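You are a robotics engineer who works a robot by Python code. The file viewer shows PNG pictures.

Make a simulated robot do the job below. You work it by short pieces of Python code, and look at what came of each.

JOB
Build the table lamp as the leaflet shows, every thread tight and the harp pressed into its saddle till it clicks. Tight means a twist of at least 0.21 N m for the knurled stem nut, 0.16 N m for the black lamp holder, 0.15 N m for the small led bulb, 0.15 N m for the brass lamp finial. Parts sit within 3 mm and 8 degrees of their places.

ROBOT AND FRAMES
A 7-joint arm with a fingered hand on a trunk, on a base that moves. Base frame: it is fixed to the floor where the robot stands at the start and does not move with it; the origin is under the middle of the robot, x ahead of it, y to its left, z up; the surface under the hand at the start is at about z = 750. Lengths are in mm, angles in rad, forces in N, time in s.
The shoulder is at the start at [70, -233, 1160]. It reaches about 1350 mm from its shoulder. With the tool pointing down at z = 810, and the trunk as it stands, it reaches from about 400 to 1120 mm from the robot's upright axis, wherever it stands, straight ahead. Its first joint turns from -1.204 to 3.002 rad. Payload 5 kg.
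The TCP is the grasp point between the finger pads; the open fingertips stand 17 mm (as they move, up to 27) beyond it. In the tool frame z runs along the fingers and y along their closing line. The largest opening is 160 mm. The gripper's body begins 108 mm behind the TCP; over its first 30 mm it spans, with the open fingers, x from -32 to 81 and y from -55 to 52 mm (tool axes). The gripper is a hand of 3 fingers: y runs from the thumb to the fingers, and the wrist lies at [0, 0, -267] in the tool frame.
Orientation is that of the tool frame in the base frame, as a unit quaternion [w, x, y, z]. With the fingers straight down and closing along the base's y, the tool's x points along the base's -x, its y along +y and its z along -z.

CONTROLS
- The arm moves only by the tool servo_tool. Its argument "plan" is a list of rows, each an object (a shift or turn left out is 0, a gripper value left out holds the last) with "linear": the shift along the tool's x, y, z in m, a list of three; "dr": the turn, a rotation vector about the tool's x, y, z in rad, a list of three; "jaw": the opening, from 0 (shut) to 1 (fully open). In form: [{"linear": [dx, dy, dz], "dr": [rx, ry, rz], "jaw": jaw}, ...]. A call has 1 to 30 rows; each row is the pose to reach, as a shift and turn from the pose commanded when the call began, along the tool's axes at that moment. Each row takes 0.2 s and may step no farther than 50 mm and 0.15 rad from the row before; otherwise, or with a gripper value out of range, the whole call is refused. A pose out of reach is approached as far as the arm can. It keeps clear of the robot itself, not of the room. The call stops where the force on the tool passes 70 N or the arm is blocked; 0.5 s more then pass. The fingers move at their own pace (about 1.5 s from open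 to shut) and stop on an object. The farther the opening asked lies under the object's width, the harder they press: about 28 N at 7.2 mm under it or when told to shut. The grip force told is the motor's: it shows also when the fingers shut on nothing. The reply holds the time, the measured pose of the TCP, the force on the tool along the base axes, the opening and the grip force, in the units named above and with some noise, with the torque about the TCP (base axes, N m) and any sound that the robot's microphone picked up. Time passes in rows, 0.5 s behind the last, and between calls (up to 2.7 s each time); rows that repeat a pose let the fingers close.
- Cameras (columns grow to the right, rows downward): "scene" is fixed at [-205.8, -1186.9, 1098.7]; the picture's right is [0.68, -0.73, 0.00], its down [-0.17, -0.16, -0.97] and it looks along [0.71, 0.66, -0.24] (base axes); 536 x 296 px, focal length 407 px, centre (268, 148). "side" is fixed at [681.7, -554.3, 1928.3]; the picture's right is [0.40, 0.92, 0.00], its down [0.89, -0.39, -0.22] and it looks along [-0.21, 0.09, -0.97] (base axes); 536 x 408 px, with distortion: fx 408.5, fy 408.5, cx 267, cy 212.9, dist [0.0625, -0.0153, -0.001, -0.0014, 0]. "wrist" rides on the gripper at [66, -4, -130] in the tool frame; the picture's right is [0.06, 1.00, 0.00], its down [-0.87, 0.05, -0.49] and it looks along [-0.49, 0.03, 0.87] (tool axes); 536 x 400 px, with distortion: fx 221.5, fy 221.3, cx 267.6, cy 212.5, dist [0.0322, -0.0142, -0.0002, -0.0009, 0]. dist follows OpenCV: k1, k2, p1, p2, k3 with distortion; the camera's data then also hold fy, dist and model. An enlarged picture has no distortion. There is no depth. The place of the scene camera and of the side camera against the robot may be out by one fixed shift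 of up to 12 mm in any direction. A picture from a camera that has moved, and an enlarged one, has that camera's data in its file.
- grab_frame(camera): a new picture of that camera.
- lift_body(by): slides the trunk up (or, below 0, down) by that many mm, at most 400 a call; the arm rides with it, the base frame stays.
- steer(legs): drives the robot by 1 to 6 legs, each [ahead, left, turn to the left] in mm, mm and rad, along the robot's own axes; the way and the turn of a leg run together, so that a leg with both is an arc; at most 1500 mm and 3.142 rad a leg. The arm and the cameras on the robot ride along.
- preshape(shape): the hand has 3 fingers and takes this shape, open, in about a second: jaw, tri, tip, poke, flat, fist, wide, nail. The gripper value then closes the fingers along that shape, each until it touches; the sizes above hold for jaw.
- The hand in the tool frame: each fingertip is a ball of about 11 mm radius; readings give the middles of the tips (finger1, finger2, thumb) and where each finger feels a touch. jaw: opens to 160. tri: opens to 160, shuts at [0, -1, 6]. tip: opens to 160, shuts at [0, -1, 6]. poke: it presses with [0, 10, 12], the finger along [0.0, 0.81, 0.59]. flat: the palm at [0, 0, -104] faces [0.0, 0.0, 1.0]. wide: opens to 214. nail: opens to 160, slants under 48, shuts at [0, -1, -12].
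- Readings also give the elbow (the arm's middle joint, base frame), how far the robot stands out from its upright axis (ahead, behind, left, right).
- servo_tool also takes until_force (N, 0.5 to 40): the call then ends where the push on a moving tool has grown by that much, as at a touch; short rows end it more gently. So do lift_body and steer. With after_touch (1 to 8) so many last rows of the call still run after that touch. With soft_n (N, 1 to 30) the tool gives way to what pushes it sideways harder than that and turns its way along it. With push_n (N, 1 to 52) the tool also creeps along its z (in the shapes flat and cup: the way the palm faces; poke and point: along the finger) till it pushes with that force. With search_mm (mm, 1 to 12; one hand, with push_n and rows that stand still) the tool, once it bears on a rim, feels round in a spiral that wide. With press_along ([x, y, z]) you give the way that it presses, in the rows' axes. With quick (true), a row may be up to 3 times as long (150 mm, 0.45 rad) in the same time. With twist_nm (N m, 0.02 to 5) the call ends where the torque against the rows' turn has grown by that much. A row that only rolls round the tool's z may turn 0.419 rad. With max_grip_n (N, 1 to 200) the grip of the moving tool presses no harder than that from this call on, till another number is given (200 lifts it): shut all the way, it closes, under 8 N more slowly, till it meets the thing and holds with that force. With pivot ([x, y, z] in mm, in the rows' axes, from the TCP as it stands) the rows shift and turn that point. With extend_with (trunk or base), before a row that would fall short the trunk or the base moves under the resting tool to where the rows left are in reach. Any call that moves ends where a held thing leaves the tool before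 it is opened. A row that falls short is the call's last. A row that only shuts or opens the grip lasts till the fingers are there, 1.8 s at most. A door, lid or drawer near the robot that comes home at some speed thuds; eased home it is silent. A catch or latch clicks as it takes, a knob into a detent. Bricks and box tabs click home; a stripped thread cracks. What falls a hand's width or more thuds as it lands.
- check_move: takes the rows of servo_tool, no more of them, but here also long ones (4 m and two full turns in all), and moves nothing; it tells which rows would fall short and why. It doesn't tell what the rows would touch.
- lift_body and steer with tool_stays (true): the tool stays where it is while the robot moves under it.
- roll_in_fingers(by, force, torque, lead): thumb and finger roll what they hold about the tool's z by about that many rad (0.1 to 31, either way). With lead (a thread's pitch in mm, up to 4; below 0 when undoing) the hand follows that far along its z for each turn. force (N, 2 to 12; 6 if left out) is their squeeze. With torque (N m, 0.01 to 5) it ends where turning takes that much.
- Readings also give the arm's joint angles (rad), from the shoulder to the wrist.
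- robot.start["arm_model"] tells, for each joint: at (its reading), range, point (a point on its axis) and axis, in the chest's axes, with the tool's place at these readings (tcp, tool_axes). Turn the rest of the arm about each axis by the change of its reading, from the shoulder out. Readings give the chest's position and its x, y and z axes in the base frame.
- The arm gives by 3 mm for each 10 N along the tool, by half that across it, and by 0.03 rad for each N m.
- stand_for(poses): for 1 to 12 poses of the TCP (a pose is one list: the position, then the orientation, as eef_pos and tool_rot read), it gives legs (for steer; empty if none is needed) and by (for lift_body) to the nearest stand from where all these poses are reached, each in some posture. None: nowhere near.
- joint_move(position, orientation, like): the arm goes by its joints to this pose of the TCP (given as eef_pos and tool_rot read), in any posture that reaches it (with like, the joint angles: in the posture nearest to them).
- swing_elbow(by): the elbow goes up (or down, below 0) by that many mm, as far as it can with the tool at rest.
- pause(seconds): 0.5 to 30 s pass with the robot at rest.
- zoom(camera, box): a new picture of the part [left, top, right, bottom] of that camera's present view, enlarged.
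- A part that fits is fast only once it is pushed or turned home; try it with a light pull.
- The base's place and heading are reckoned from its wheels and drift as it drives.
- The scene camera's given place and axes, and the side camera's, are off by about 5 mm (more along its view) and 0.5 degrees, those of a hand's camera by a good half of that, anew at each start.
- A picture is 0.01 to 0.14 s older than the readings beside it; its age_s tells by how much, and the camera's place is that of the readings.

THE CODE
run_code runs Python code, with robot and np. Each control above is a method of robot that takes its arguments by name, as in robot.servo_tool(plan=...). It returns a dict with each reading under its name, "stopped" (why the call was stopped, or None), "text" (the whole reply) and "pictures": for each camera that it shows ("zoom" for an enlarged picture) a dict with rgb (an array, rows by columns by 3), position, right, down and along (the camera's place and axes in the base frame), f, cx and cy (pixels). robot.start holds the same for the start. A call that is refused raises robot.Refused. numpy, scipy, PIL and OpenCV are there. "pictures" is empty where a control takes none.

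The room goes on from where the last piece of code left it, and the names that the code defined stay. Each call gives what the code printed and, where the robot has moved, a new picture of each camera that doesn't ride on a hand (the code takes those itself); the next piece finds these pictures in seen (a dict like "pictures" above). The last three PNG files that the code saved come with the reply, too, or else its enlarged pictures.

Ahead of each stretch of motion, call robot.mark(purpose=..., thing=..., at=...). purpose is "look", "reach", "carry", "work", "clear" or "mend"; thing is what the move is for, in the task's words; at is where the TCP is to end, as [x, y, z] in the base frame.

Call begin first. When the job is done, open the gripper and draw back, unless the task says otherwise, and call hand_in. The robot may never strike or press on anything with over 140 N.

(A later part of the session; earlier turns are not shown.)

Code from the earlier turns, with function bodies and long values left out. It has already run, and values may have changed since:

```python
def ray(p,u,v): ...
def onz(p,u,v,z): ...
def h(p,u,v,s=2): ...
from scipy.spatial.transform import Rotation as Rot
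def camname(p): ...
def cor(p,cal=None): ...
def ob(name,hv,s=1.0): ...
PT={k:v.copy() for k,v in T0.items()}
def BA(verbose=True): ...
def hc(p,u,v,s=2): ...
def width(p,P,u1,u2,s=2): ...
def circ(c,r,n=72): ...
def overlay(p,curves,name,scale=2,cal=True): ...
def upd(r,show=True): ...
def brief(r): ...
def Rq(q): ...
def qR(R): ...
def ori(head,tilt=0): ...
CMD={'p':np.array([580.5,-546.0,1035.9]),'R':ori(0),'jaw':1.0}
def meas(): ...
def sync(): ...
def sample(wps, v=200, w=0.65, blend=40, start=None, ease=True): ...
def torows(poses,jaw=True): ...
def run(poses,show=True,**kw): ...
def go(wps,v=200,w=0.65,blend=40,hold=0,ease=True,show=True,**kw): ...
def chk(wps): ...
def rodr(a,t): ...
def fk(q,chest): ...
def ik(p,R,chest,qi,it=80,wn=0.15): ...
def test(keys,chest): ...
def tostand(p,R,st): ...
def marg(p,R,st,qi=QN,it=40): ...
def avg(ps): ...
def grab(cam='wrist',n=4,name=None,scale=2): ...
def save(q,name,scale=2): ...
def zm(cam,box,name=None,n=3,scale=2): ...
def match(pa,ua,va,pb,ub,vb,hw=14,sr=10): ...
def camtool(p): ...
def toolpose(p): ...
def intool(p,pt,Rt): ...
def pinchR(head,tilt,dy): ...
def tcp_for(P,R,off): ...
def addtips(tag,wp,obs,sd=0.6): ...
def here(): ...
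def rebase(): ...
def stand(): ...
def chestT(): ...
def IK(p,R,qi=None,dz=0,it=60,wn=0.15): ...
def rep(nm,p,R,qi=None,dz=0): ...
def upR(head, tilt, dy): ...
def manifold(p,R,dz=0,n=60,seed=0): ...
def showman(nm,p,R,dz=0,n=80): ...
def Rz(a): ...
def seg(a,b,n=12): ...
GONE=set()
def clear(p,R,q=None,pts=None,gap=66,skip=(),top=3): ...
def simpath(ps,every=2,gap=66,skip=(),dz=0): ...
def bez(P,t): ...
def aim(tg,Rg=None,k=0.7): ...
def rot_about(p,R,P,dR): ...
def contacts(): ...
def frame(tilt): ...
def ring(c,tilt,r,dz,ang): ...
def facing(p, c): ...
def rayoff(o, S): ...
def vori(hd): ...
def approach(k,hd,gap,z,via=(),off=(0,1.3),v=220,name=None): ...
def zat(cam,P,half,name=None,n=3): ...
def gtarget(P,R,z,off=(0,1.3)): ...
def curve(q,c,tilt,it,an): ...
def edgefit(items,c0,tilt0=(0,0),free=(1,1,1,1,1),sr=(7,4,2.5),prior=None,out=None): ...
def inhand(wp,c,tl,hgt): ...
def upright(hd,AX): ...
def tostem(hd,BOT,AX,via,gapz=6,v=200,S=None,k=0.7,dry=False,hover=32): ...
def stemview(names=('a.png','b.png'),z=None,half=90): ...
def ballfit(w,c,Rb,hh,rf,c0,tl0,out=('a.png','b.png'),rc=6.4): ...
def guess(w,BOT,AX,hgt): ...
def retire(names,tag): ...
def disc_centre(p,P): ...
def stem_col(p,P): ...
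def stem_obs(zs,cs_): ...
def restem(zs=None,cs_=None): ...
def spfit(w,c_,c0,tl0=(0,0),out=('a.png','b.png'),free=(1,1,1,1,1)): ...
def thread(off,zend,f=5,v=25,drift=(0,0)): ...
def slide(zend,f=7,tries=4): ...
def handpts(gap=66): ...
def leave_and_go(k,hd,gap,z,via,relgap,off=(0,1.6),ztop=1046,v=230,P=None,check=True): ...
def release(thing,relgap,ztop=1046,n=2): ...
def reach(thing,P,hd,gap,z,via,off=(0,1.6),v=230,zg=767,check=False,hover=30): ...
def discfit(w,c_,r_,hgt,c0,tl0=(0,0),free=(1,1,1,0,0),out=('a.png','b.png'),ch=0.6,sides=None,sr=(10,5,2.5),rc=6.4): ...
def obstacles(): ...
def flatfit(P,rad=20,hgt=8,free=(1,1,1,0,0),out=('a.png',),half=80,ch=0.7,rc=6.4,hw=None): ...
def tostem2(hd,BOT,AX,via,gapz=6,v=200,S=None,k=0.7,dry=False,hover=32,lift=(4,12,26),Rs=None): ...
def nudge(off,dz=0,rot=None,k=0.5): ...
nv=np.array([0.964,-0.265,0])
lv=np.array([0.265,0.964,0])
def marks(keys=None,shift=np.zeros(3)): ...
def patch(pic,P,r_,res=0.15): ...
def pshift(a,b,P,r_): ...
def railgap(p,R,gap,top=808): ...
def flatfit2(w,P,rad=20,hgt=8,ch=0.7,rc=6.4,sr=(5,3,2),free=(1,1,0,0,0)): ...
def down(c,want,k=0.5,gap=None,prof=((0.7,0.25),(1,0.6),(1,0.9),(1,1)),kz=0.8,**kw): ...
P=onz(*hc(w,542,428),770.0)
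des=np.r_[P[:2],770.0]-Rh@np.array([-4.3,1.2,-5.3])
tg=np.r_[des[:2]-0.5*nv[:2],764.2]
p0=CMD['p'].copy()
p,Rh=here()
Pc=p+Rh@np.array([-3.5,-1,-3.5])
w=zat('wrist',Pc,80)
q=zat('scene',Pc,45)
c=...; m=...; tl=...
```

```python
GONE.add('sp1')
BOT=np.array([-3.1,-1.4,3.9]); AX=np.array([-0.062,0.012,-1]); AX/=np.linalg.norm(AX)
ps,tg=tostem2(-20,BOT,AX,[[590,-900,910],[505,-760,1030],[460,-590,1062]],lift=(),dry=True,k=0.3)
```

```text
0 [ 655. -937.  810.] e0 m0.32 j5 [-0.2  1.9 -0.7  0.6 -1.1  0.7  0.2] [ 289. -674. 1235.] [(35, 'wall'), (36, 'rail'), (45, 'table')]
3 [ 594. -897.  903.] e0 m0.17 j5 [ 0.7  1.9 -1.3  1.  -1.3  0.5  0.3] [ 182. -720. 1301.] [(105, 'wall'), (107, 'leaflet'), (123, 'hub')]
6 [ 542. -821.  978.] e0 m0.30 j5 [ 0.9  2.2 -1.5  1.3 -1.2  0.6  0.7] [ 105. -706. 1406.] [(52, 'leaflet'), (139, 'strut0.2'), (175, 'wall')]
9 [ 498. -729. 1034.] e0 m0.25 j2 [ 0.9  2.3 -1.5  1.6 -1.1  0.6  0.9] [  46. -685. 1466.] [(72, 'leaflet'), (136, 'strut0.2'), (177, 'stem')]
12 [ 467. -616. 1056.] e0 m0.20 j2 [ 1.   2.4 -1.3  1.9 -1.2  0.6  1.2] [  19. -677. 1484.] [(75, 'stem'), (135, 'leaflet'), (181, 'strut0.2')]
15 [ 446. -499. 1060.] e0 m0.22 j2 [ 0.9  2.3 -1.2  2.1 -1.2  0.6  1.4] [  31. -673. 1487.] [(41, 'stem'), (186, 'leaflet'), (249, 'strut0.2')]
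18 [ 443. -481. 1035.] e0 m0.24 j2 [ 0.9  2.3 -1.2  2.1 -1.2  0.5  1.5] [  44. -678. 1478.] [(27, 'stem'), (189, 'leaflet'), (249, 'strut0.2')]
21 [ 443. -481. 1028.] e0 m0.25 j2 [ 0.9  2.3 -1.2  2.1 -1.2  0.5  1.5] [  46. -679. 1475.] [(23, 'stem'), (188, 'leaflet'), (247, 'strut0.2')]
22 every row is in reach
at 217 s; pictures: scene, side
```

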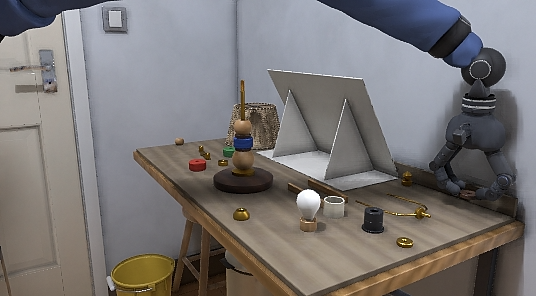

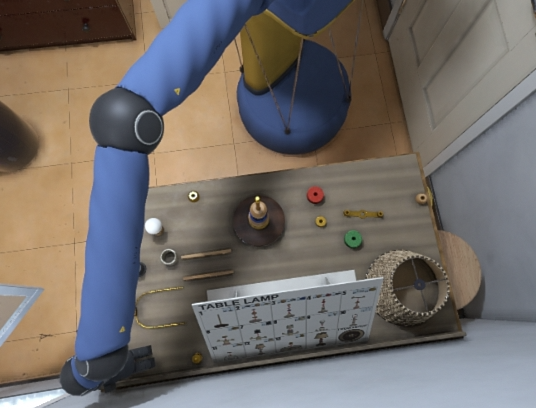

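```python
r=run(ps)
w,cc=stemview()
c,tl,m=spfit(w,cc,*guess(w,BOT,AX,8)); print(c,tl,m,inhand(w,c,tl,8),c-8*frame(tl)[:,2]-PT['stem1'],here()[0]-CMD['p'])
```

```text
clock: 222.5 | eef_pos: [443.4, -484.0, 1027.0] | tool_rot: [0.03, 0.173, 0.985, 0.0] | force: [-0.1, 0.5, -0.4] | wrist_torque: [-0.01, 0.02, 0.01] | finger_gap: 26.6 | gripper_force: 8.2 | fingertips: [[14.8, 19.5, -12.1], [-15.3, 25.8, -12.2], [0.3, -28.3, -12.7]] | touch: [[8.5, 14.5, -1.8], [-9.4, 19.2, -1.5], [-3.0, -19.8, -2.1]] | elbow: [39.6, -671.9, 1487.6] | joints allow a turn about the tool's z of: [1.745, -4.189]
[ 446.3226856  -485.56092452 1033.90187136] [0.13625687 0.05476494] 0.6632548313618962 (array([-2.5263188 ,  0.14034132,  1.66894945]), array([-0.15774029, -0.09721379, -0.98268381])) [-0.13837179 -1.04059704  7.20323813] [ 0.35804439 -2.63933283 -0.84852669]
at 222 s; pictures: scene, side, a.png, b.png
```

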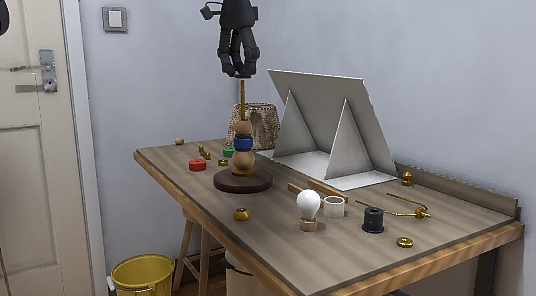

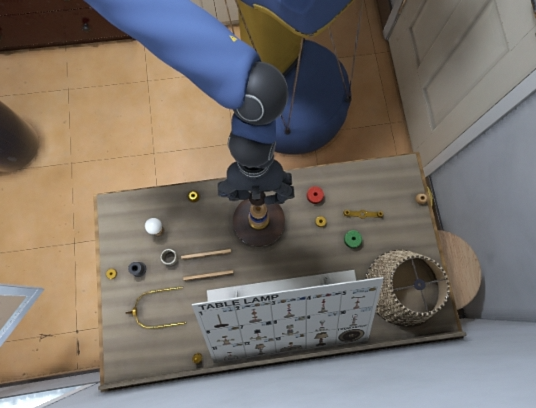

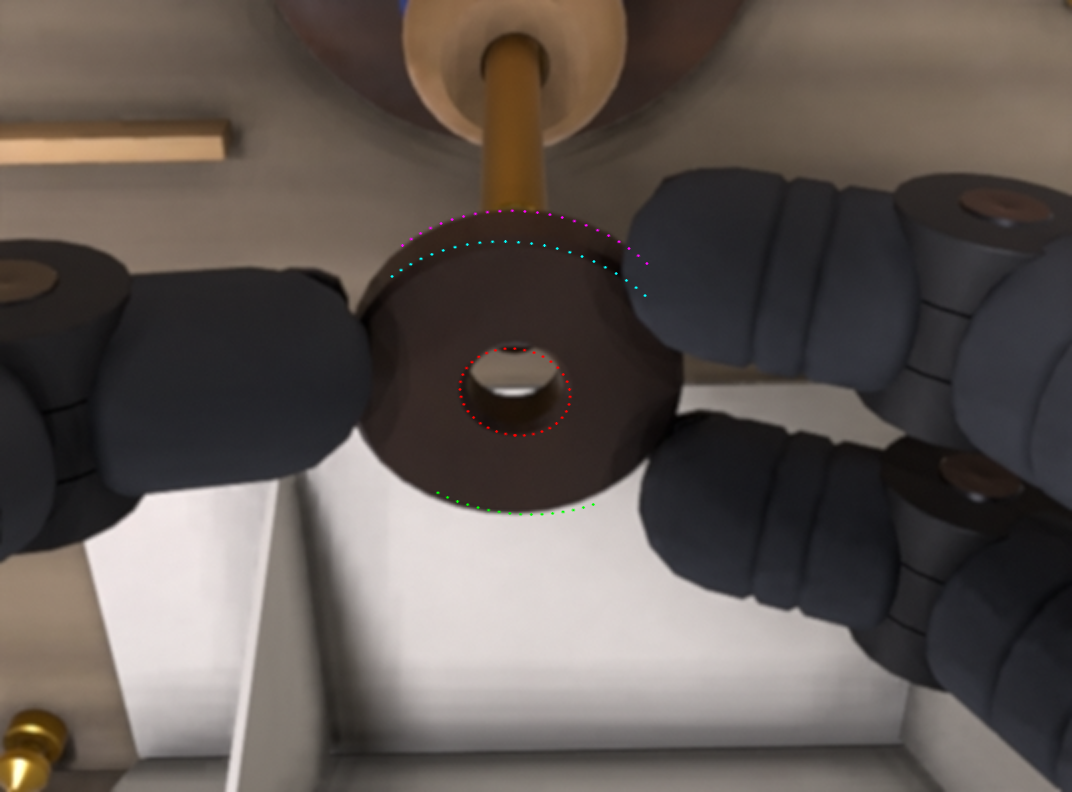

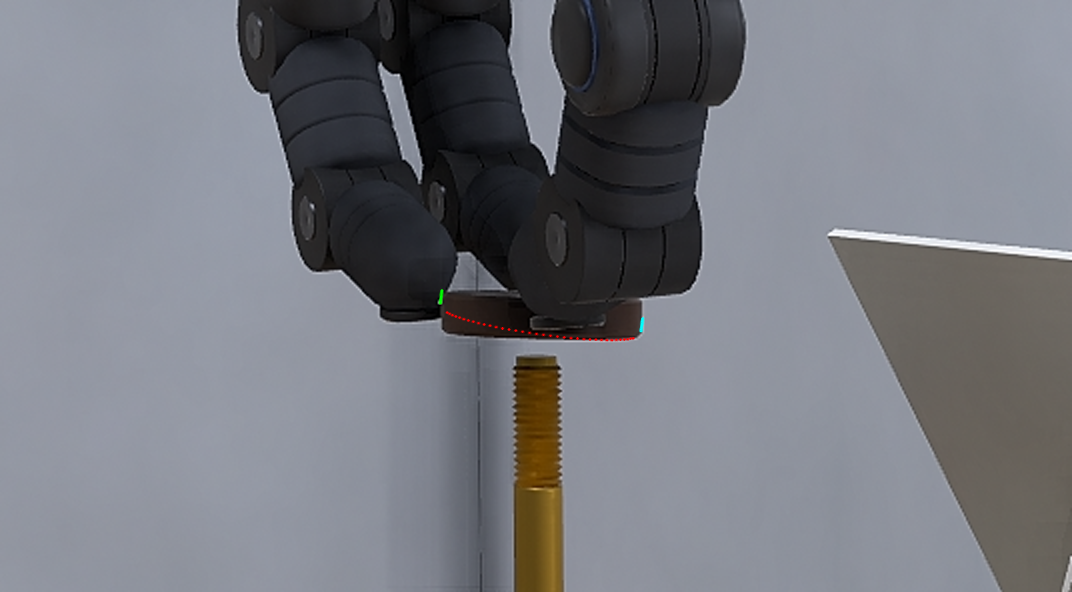

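```python
c,tl,m=edgefit([(w,6.4,0,(-180,180)),(w,19.5,-0.3,(150,210)),(w,19.6,-7.7,(-45,30)),(cc,19.3,-7.9,(-70,70)),(cc,19.8,(-2,-6),-1,'C'),(cc,19.8,(-3,-6),1,'C')],[446.6,-484.6,1030.6],(0.02,0.02),sr=(4,3,2),out=('a.png','b.png'),prior=lambda z:z[3:]/0.03)
print(c,tl,m,inhand(w,c,tl,8),c-8*frame(tl)[:,2]-PT['stem1'])
S1=PT['stem1']; ro=rayoff(hc(w,514,190),S1); rs=rayoff(hc(cc,537,358),S1); print(ro,rs)
```

```text
[ 447.54063639 -485.48037251 1031.2551086 ] [-0.01565044  0.04564591] 0.322929730617151 (array([-3.95559898, -0.51556971,  4.47715479]), array([-0.09831466,  0.04218578, -0.99426083])) [ 1.15109993 -2.17134123  4.47968188]
[-0.50619896 -1.76031058  0.        ] [-0.00995836  0.00925579 -0.        ]
at 222 s; pictures: a.png, b.png
```

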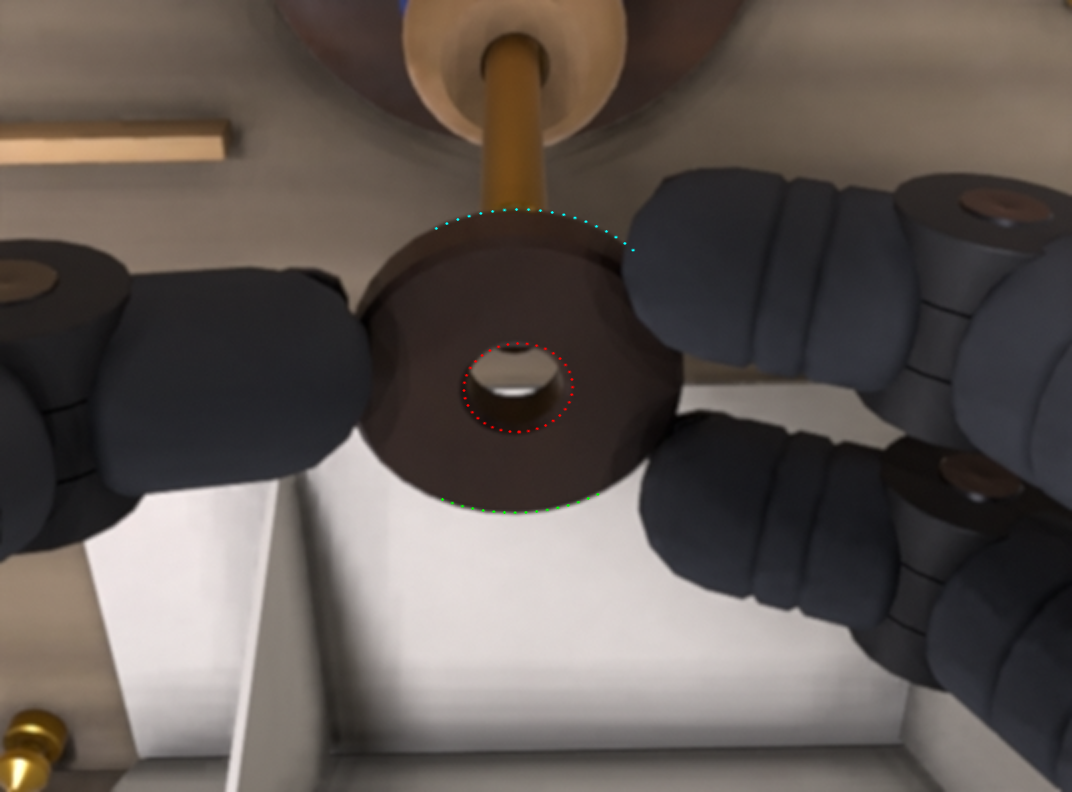

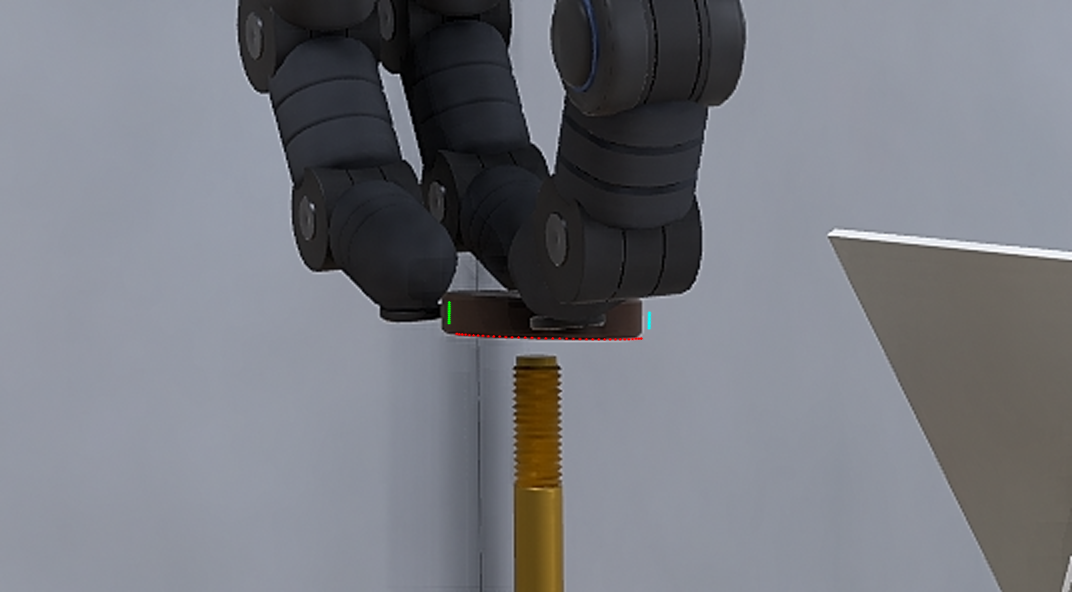

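```python
def two(pw,sw,pc,sc,S=None):
    # offset of the part from the stem, from the same two things seen in two cameras
    S=PT['stem1'] if S is None else S; A=[];b=[]
    for po,so in((pw,sw),(pc,sc)):
        P,d=ray(*so); n=np.cross(d,[0,0,1.]); n/=np.linalg.norm(n)
        a=(rayoff(po,S)-rayoff(so,S))@n if not isinstance(po,np.ndarray) else (po-S-rayoff(so,S))@n
        A.append(n[:2]); b.append(a)
    o=np.linalg.solve(A,b); print('per camera',np.round(b,2),'off',o.round(2)); return np.r_[o,0]
off=two(c-8*frame(tl)[:,2],hc(w,514,190),hc(cc,541.5,335),hc(cc,537,358))
Rn=Rot.from_rotvec(np.r_[-0.5*tl,0]).as_matrix()@CMD['R']
def thread(off,zend,f=5,v=25,drift=(0,0),Rn=None,**kw):
    Rn=CMD['R'] if Rn is None else Rn
    p=CMD['p']-off; dz=here()[0][2]-zend
    ps=[(p+[0,0,-0.5],Rn,CMD['jaw'])]+[(p+[0,0,-z],Rn,CMD['jaw']) for z in(3,6,9) if z<dz-1]
    ps+=sample([(p+[drift[0],drift[1],-dz],)],v=v,start=ps[-1],ease=False)
    r=run(ps,until_force=f,**kw); print(here()[0]); return r
r=thread(off*0.9,928.5,f=5,Rn=Rn)
```

```text
per camera [-0.06  0.93] off [ 1.05 -0.24]
clock: 227.2 | eef_pos: [442.1, -481.8, 930.0] | tool_rot: [0.039, 0.172, 0.984, 0.005] | force: [0.9, 0.7, -0.4] | wrist_torque: [0.0, 0.0, 0.0] | finger_gap: 26.6 | gripper_force: 8.8 | fingertips: [[14.8, 19.5, -12.1], [-15.3, 25.8, -12.2], [0.3, -28.3, -12.7]] | touch: [[9.4, 13.0, -2.6], [-8.6, 19.1, -1.4], [-4.0, -20.3, -2.1]] | elbow: [68.2, -695.2, 1438.7] | joints allow a turn about the tool's z of: [1.745, -4.189]
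[ 442.70160476 -482.31585001  930.13368812]
at 227 s; pictures: scene, side
```

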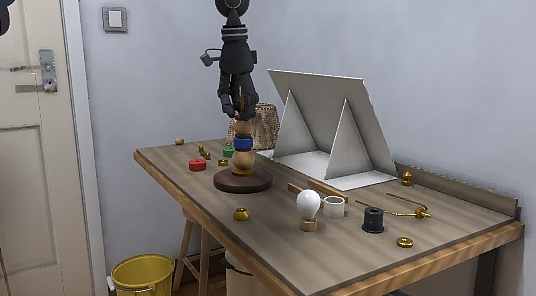

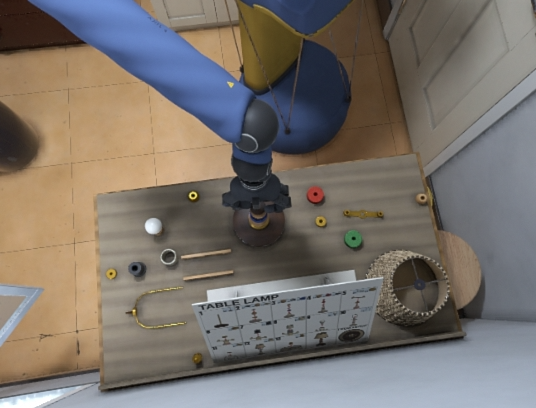

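```python
r=release('dark spacer',54)
R=reach('red disc',PT['red'],-20,54,796,[([440,-380,1042],vori(-20),54)],zg=766)
w=zat('wrist',PT['red'],90)
c=flatfit2(w,PT['red'],rad=23.7,hgt=23.6,ch=2,sr=(14,7,3))
print(restem()); q=zat('scene',[446,-483,920],70,'b.png')
```

```text
clock: 229.7 | eef_pos: [442.5, -483.6, 1046.2] | tool_rot: [0.041, 0.172, 0.984, 0.006] | force: [0.4, -0.3, -0.3] | wrist_torque: [-0.03, -0.05, -0.01] | finger_gap: 53.7 | gripper_force: 0.0 | fingertips: [[15.5, 38.8, -7.0], [-16.0, 37.8, -6.8], [0.2, -38.9, -9.2]] | elbow: [23.2, -664.7, 1496.7] | joints allow a turn about the tool's z of: [1.745, -4.189]
clock: 232.1 | eef_pos: [438.9, -304.9, 796.6] | tool_rot: [0.004, 0.174, 0.985, 0.009] | force: [-0.3, 0.2, 1.0] | wrist_torque: [-0.01, 0.04, 0.0] | finger_gap: 53.7 | gripper_force: 0.1 | fingertips: [[15.5, 38.8, -7.0], [-16.0, 37.8, -6.8], [0.2, -38.9, -9.2]] | elbow: [271.6, -639.6, 1367.7] | joints allow a turn about the tool's z of: [1.396, -4.538]
off [-0.4  1.   0.2]
part [ 440.  -302.5  785.8] in tool [ 0.2  0.2 10.2] 0.62
code72:5: RuntimeWarning: Mean of empty slice.
  return xx[m].mean(),yy[m].mean(),m.sum()
numpy/_core/_methods.py:144: RuntimeWarning: invalid value encountered in scalar divide
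  ret = ret.dtype.type(ret / rcount)
stem moved: side [nan nan nan] n 0 scene lateral -1.07 vs nan
[ 446.02451088 -483.43418619 1018.78473885]
at 232 s; pictures: scene, side, a.png, b.png
```

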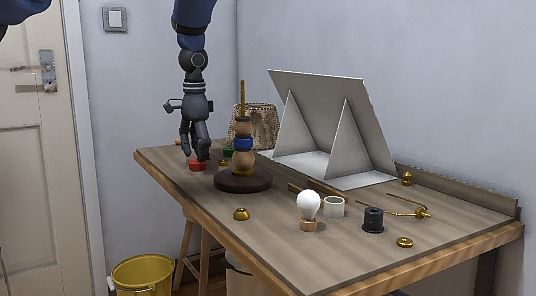

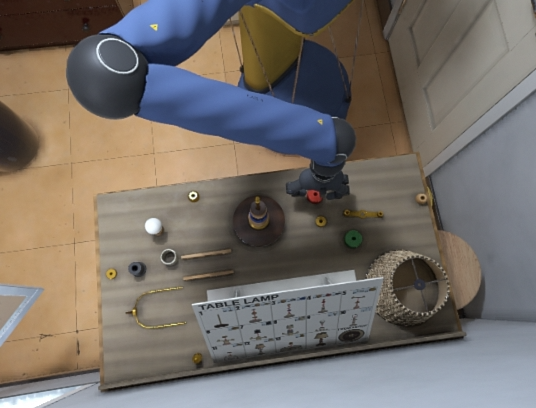

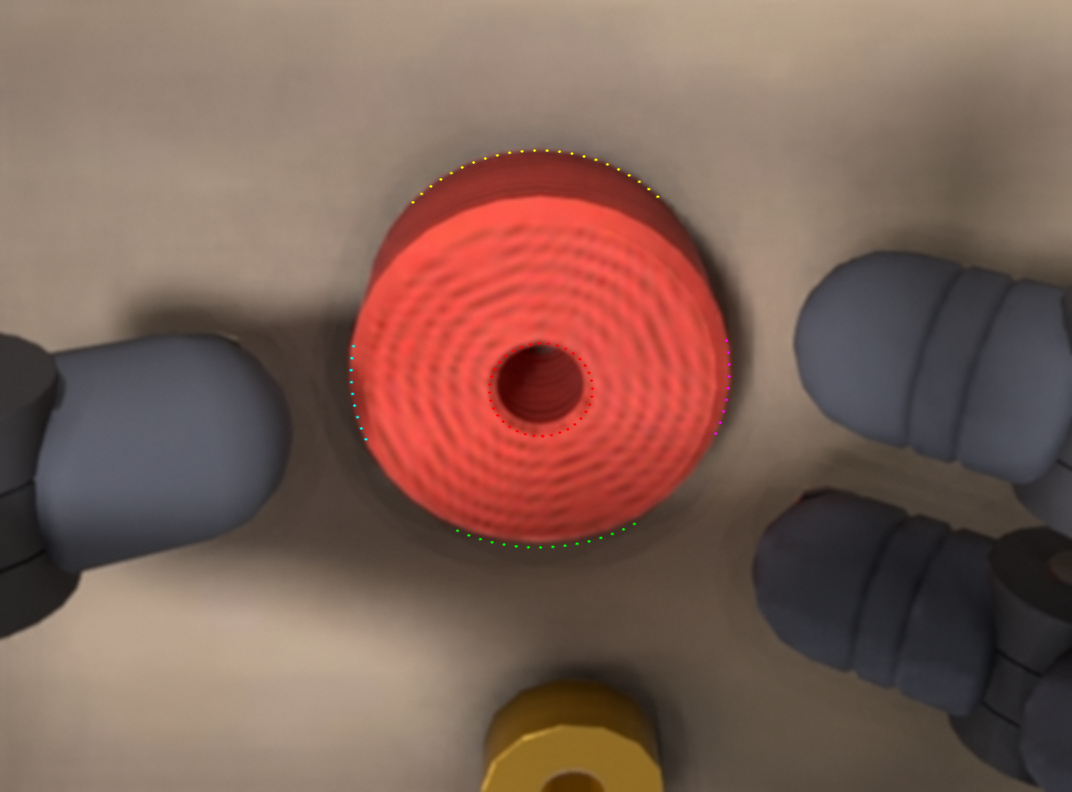

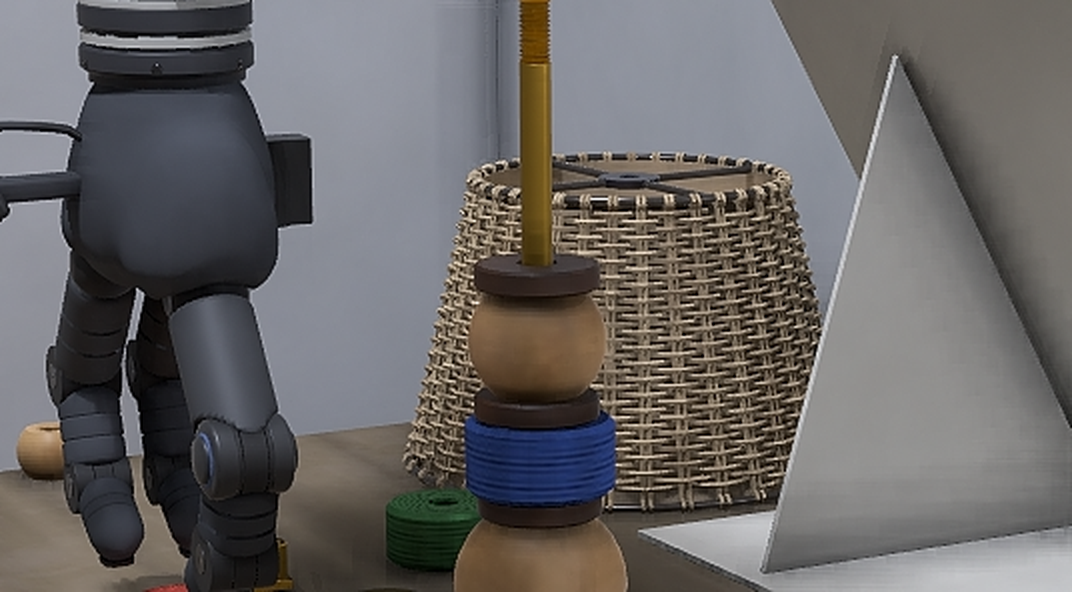

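```python
p,Rh=here(); des=c-Rh@np.array([0,1.2,-18.5]); d=des-p; d[:2]*=0.8; p0=CMD['p'].copy(); print(d)
ps=[(p0+d*np.array([a,a,b]),CMD['R'],g/160) for a,b,g in((0.7,0.25,54),(1,0.6,53),(1,0.9,50),(1,1,50))]
r=run(ps)
p0=CMD['p']+[0,0,-0.8]
r=run([(p0,CMD['R'],0.0)]*3,max_grip_n=14)
w=zat('wrist',PT['red'],90)
c=flatfit2(w,c,rad=23.5,hgt=23.6,ch=2,sr=(14,7,3))
```

```text
[  0.16880726   0.33151142 -28.9738539 ]
clock: 233.3 | eef_pos: [439.0, -302.2, 767.7] | tool_rot: [0.004, 0.174, 0.985, 0.009] | force: [-0.1, -0.5, 0.5] | wrist_torque: [0.02, -0.02, 0.01] | finger_gap: 49.7 | gripper_force: 0.1 | fingertips: [[15.0, 35.1, -9.7], [-15.6, 34.5, -10.0], [0.5, -35.9, -11.2]] | elbow: [281.8, -638.4, 1354.6] | joints allow a turn about the tool's z of: [1.396, -4.538]
clock: 234.5 | eef_pos: [438.3, -302.4, 765.7] | tool_rot: [0.003, 0.174, 0.985, 0.01] | force: [-0.4, -0.2, -0.6] | mean force: [0.31, -0.22, -0.05] | wrist_torque: [0.0, -0.03, 0.01] | finger_gap: 39.2 | gripper_force: 9.6 | fingertips: [[15.2, 28.6, -11.9], [-14.5, 30.6, -12.3], [-0.2, -30.8, -13.0]] | touch: [[9.4, 21.9, -11.0], [-11.4, 24.0, -12.0], [-0.9, -22.4, -12.5]] | elbow: [285.5, -637.1, 1357.1] | joints allow a turn about the tool's z of: [1.396, -4.538]
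part [ 441.  -300.1  785.8] in tool [ -1.1   2.1 -18.4] 1.3
at 235 s; pictures: scene, side, a.png
```

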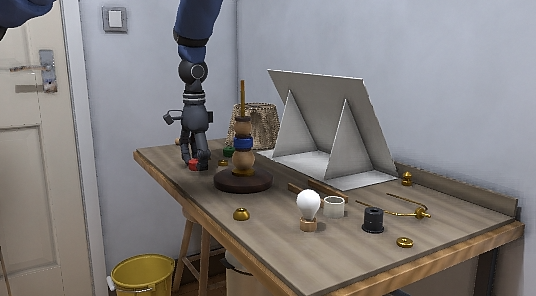

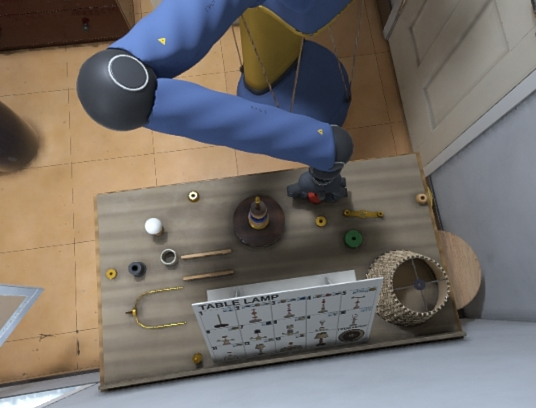

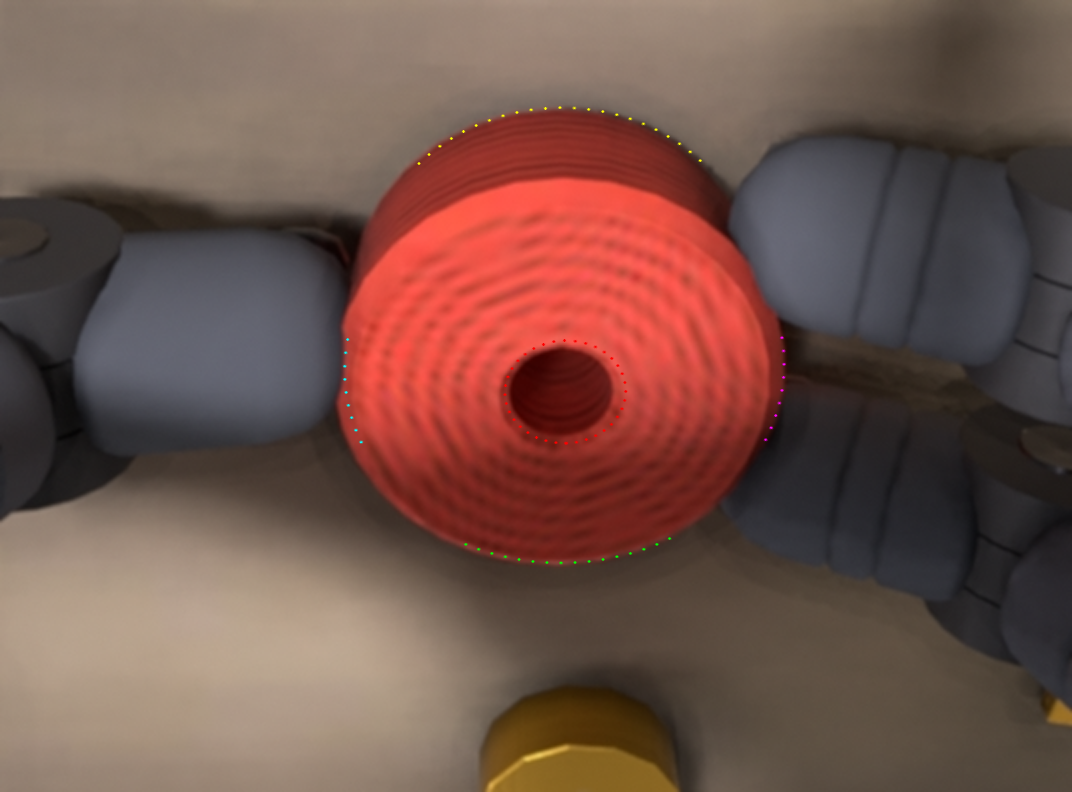

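```python
GONE.add('red')
p,Rh=toolpose(w); AX=Rh.T@np.array([0,0,1.]); BOT=Rh.T@(c-[0,0,23.6]-p)+[0,-0.4,0]; print(BOT,AX); p0=CMD['p'].copy()
ps,tg=tostem2(-20,BOT,AX,[p0+[0,0,110],[442,-350,1062]],lift=(4,16),k=0.3,gapz=5)
robot.mark(purpose='carry',thing='red disc',at=[446,-483,936])
r=run(ps)
w,cc=stemview(z=1035)
c,tl,m=discfit(w,cc,23.6,23.6,*guess(w,BOT,AX,23.6),ch=2,sides=(-17,-21),sr=(14,7,3)); print(c,tl,m,inhand(w,c,tl,23.6),c-23.6*frame(tl)[:,2]-PT['stem1'],here()[0]-CMD['p'])
```

```text
[-0.98953512  1.25583295  5.21125913] [-0.00498583  0.01767502 -0.99983135]
clock: 238.4 | eef_pos: [444.2, -483.9, 1028.7] | tool_rot: [0.002, 0.173, 0.985, 0.008] | force: [-0.1, -0.4, -0.1] | wrist_torque: [-0.05, 0.02, 0.03] | finger_gap: 38.6 | gripper_force: 14.3 | fingertips: [[15.2, 28.6, -11.9], [-14.5, 30.6, -12.3], [-0.2, -30.8, -13.0]] | touch: [[9.6, 23.1, -10.1], [-10.8, 23.9, -12.5], [-1.6, -21.2, -13.2]] | elbow: [52.4, -670.7, 1490.1] | joints allow a turn about the tool's z of: [1.745, -4.189]
[ 446.1767267  -484.48625687 1047.4271218 ] [-0.00096143  0.00354414] 1.2424141788676248 (array([-1.02612293,  1.41900968,  5.312209  ]), array([-0.00498582,  0.01767502, -0.99983135])) [ 0.06857437 -1.07476035  5.04254207] [-0.50784513  0.23172522  0.11667029]
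at 238 s; pictures: scene, side, a.png, b.png
```

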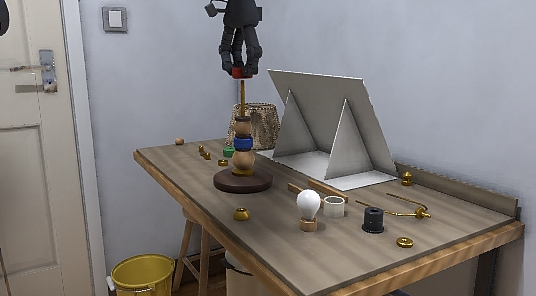

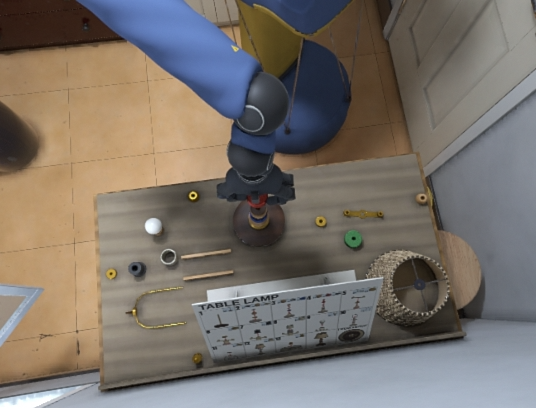

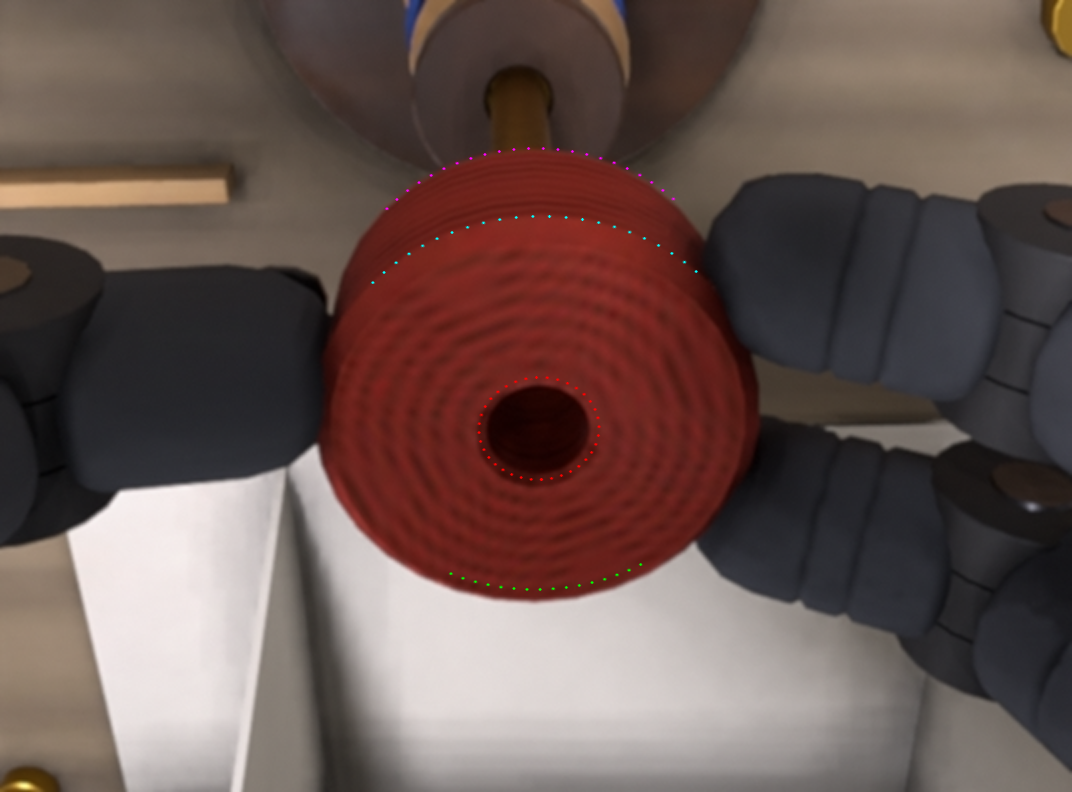

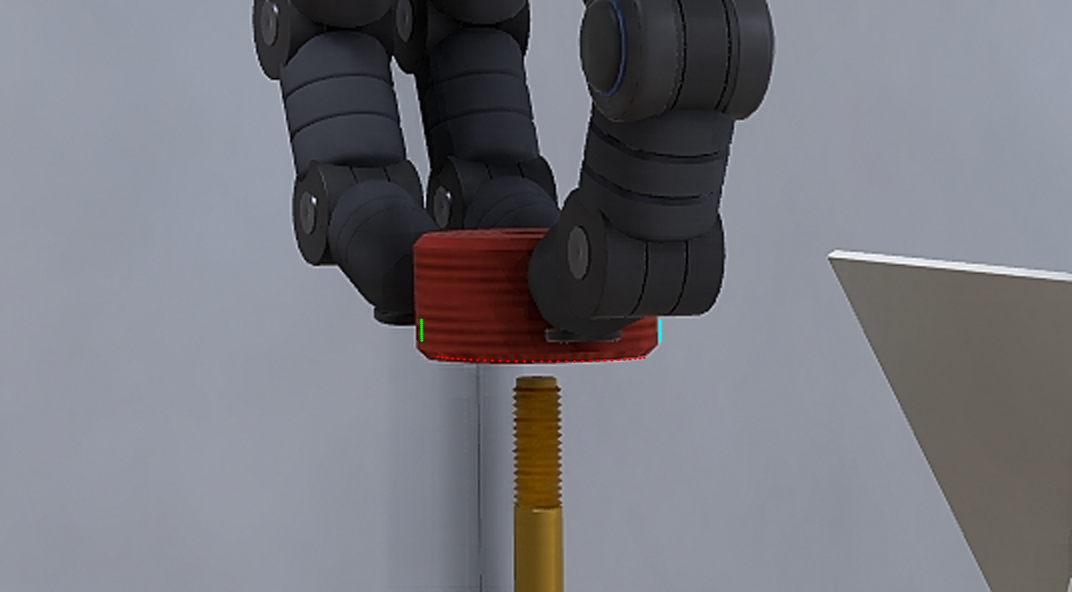

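```python
off=two(c-23.6*frame(tl)[:,2],hc(w,521,130),hc(cc,536.5,355),hc(cc,537,380))
r=thread(off*0.8,937,f=5)
```

```text
per camera [-0.36 -0.06] off [0.22 0.32]
clock: 243.1 | eef_pos: [441.7, -484.9, 936.4] | tool_rot: [0.002, 0.173, 0.985, 0.008] | force: [0.3, -1.8, -0.8] | wrist_torque: [0.01, -0.02, -0.02] | finger_gap: 38.2 | gripper_force: 13.8 | fingertips: [[14.4, 27.8, -11.4], [-14.5, 30.6, -12.3], [-0.2, -30.8, -13.0]] | touch: [[9.7, 22.3, -9.1], [-11.0, 24.1, -11.6], [-0.9, -21.8, -13.2]] | elbow: [85.5, -687.7, 1442.9] | joints allow a turn about the tool's z of: [1.745, -4.189]
[ 443.29806932 -484.93057613  936.75475474]
at 243 s; pictures: scene, side
```

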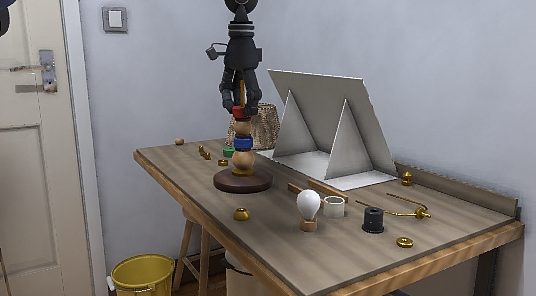

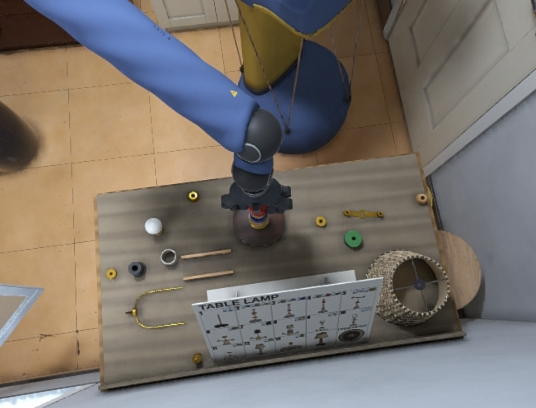

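```python
r=release('red disc',50)
reach('small ball',PT['ballS'],-15,40,796,[([460,-370,1042],None,46),([540,-110,900],vori(-15),40)],check=True)
chk([([460,-370,1042],),([540,-110,900],vori(-15)),(np.r_[PT['ballS'][:2],764],vori(-15))])
q=zat('scene',[446,-483,940],70,'b.png')
```

```text
clock: 245.4 | eef_pos: [443.4, -484.3, 1043.6] | tool_rot: [0.002, 0.173, 0.985, 0.008] | force: [-0.2, 0.3, 0.1] | wrist_torque: [0.01, -0.01, 0.02] | finger_gap: 49.6 | gripper_force: 0.1 | fingertips: [[15.1, 35.5, -10.4], [-15.3, 34.6, -10.4], [0.2, -35.3, -11.7]] | elbow: [44.6, -664.5, 1496.1] | joints allow a turn about the tool's z of: [1.745, -4.189]
0 [ 448. -461. 1044.] e0 m0.16 j5 [ 0.9  2.2 -1.1  2.1 -1.3  0.5  1.5] [  76. -692. 1444.] [(22, 'stem'), (190, 'leaflet'), (247, 'strut0.8')]
3 [ 470. -337. 1023.] e0 m0.31 j2 [ 0.6  2.3 -0.8  2.1 -1.1  0.5  1.8] [ 159. -633. 1486.] [(71, 'stem'), (199, 'leaflet'), (236, 'strut0.8')]
6 [ 505. -225.  963.] e0 m0.28 j2 [ 0.2  2.3 -0.4  2.1 -1.   0.4  2. ] [ 271. -564. 1477.] [(173, 'stem'), (175, 'shade'), (182, 'saddle')]
9 [ 539. -116.  900.] e0 m0.19 j2 [-0.2  2.4 -0.2  2.  -1.   0.4  2.1] [ 372. -476. 1442.] [(120, 'ballS'), (121, 'saddle'), (137, 'table')]
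12 [572. -27. 816.] e0 m0.11 j2 [-0.5  2.5  0.1  1.9 -1.   0.3  2.1] [ 451. -399. 1364.] [(32, 'ballS'), (52, 'table'), (69, 'saddle')]
14 [572. -27. 796.] e0 m0.14 j2 [-0.6  2.4  0.1  1.9 -1.   0.2  2.1] [ 460. -405. 1335.] [(15, 'ballS'), (33, 'table'), (59, 'saddle')]
15 every row is in reach
every row is in reach
fingertips at the last pose, as now bent (base frame): [[566.0, 13.0, 776.0], [595.0, 6.0, 776.0], [562.0, -59.0, 777.0]]
at 245 s; pictures: scene, side, b.png
```

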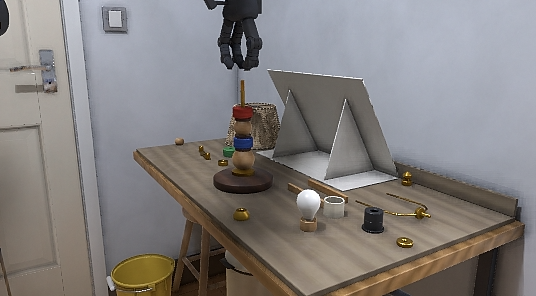

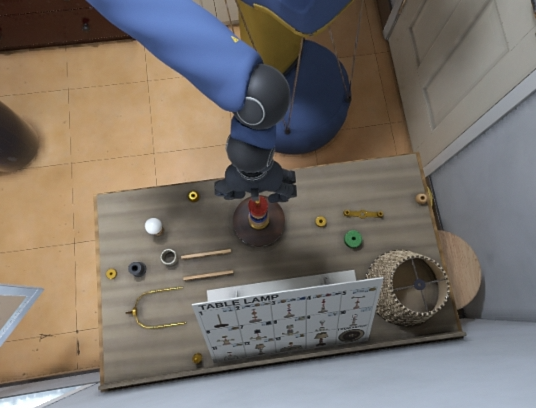

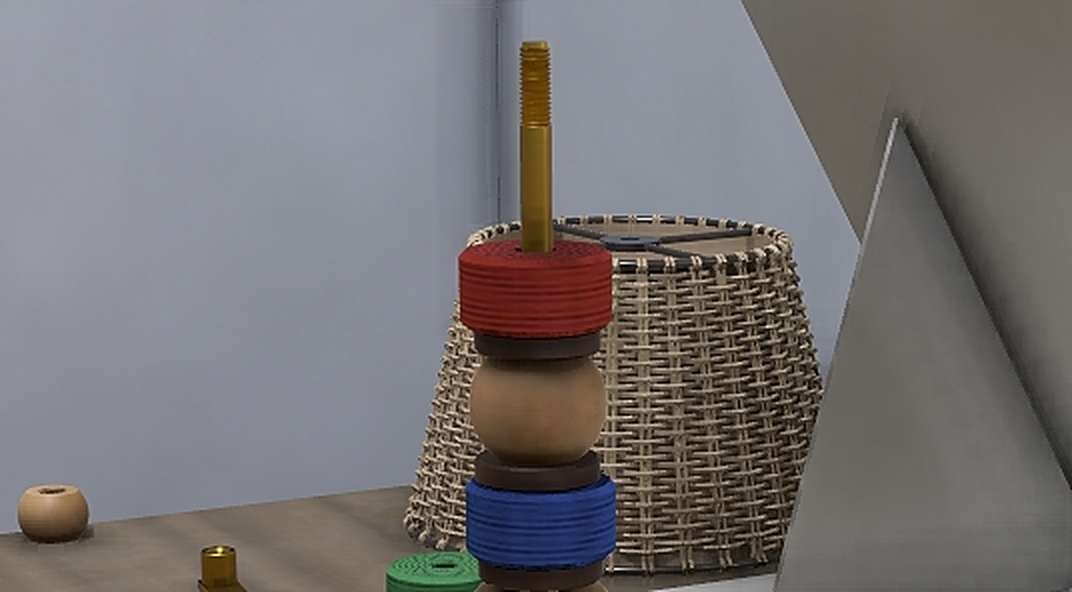

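```python
R=reach('small ball',PT['ballS'],-15,38,794,[([460,-370,1042],None,46),([540,-110,900],vori(-15),38)],zg=764)
w=zat('wrist',PT['ballS'],70); cs=zat('scene',PT['ballS']-[0,0,5],45)
def ballfit2(w,c,Rb,hh,rf,c0,tl0=(0,0),out=('a.png','b.png'),rc=6.4,free=(1,1,1,1,1),sr=(10,5,2.5),cs=((205,230),(-50,-35))):
    it=[(w,rc,0,(-180,180)),(w,rf,0,(-130,130)),(w,Rb,-hh,(50,130),'S'),(w,Rb,-hh,(200,250),'S'),(w,Rb,-hh,(-90,-60),'S')]
    if c is not None: it+=[(c,Rb,-hh,a,'S') for a in cs]+[(c,rf,-2*hh,(-60,60))]
    return edgefit(it,c0,tl0,out=out,free=free,sr=sr,prior=lambda z:z[3:]/0.03)
c,tl,m=ballfit2(w,None,15.8,11.8,10.5,PT['ballS'],free=(1,1,1,0,0)); p,Rh=toolpose(w); print(c,tl,m,Rh.T@(c-p)); save(cs,'b.png',2)
```

```text
clock: 249.5 | eef_pos: [574.4, -26.1, 799.3] | tool_rot: [0.002, 0.128, 0.992, 0.008] | force: [-0.2, -0.3, 0.5] | wrist_torque: [0.01, -0.01, 0.01] | finger_gap: 38.7 | gripper_force: 0.1 | fingertips: [[15.2, 30.1, -10.8], [-15.3, 30.1, -12.3], [0.1, -30.6, -12.5]] | elbow: [442.8, -360.1, 1413.5] | joints allow a turn about the tool's z of: [1.222, -4.887]
off [2.5 0.7 5.6]
[571.88524695 -26.37814898 785.46207414] [0. 0.] 0.9374366247517525 [ 2.84292378 -1.72051819 14.30020832]
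at 249 s; pictures: scene, side, a.png, b.png
```

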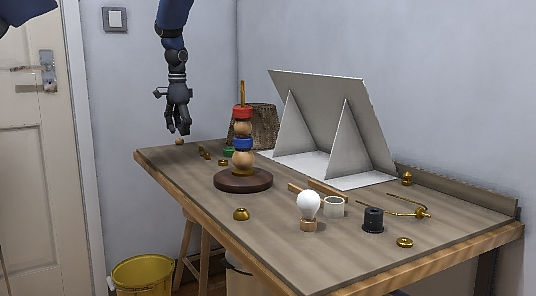

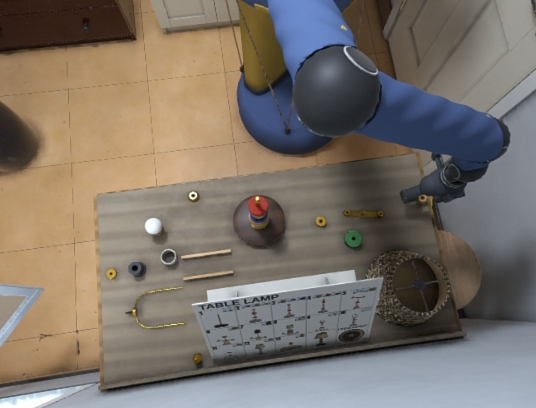

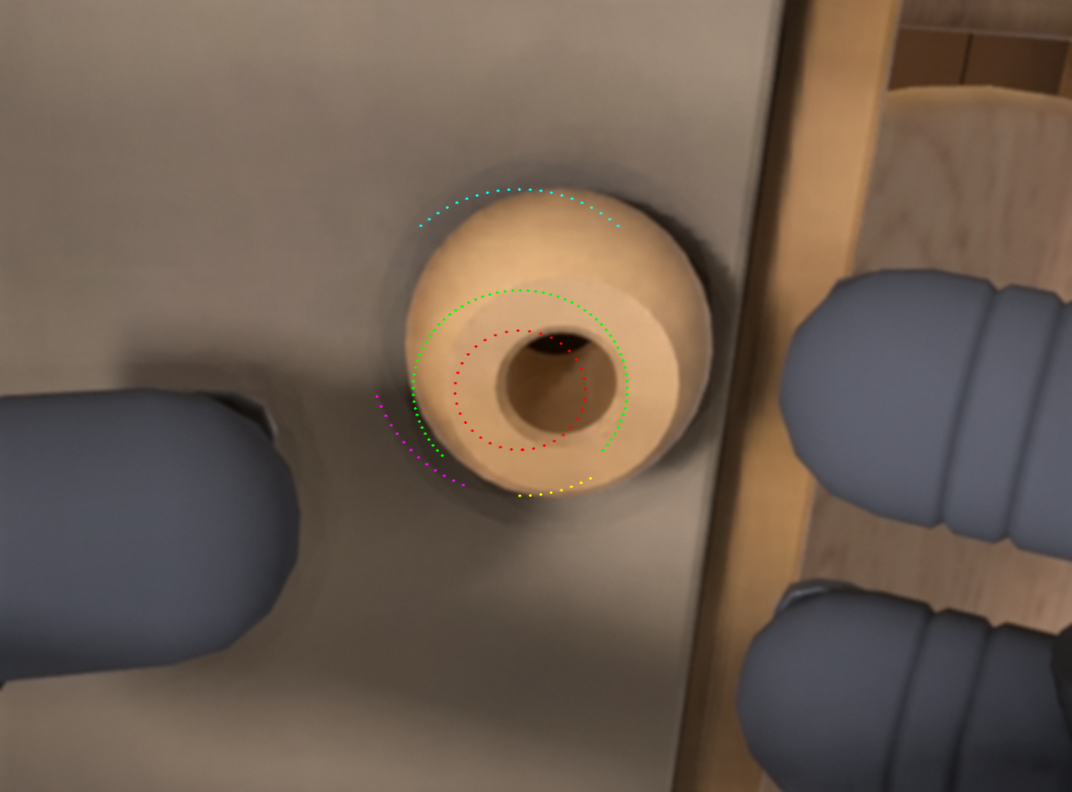

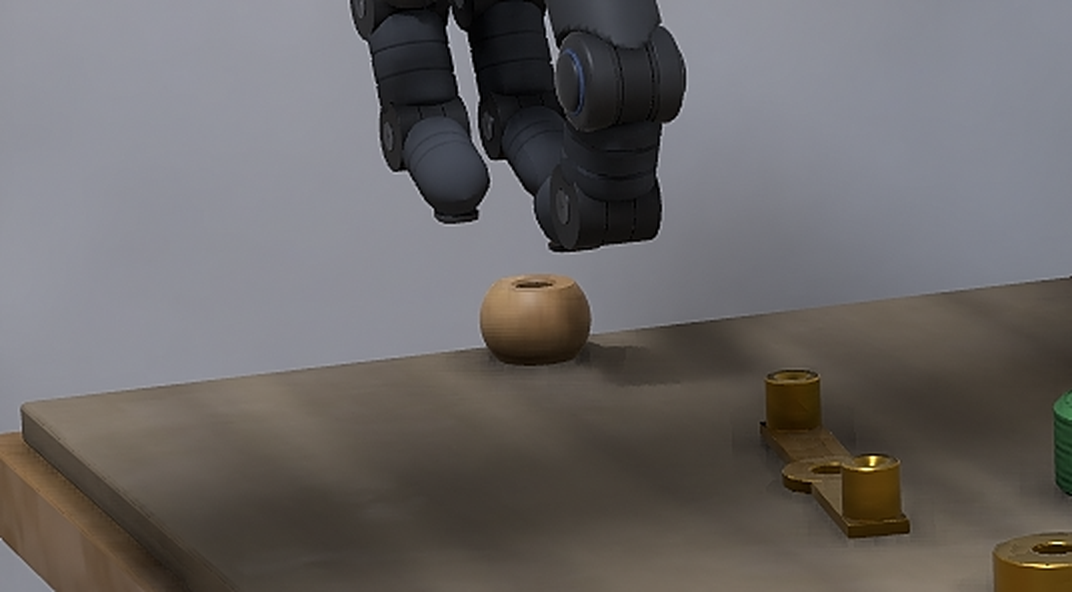

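```python
w=zat('wrist',PT['ballS'],70); save(w,'c.png',2)
P=onz(*hc(w,561,385),785.3); print(P)
c,tl,m=ballfit2(w,None,15.9,11.8,11.5,P,free=(1,1,1,0,0)); p,Rh=toolpose(w); print(c,tl,m,Rh.T@(c-p),p,here()[0],CMD['p'])
```

```text
[572.14279605 -22.3071376  785.3       ]
[572.31486579 -22.3456269  785.7193113 ] [0. 0.] 0.32847176783300924 [ 3.45499678  2.29145427 14.0966863 ] [575.02030996 -25.62383692 799.78480956] [574.77218597 -25.81430215 799.59088573] [572.30265237 -26.50805934 794.        ]
at 249 s; pictures: c.png, a.png
```

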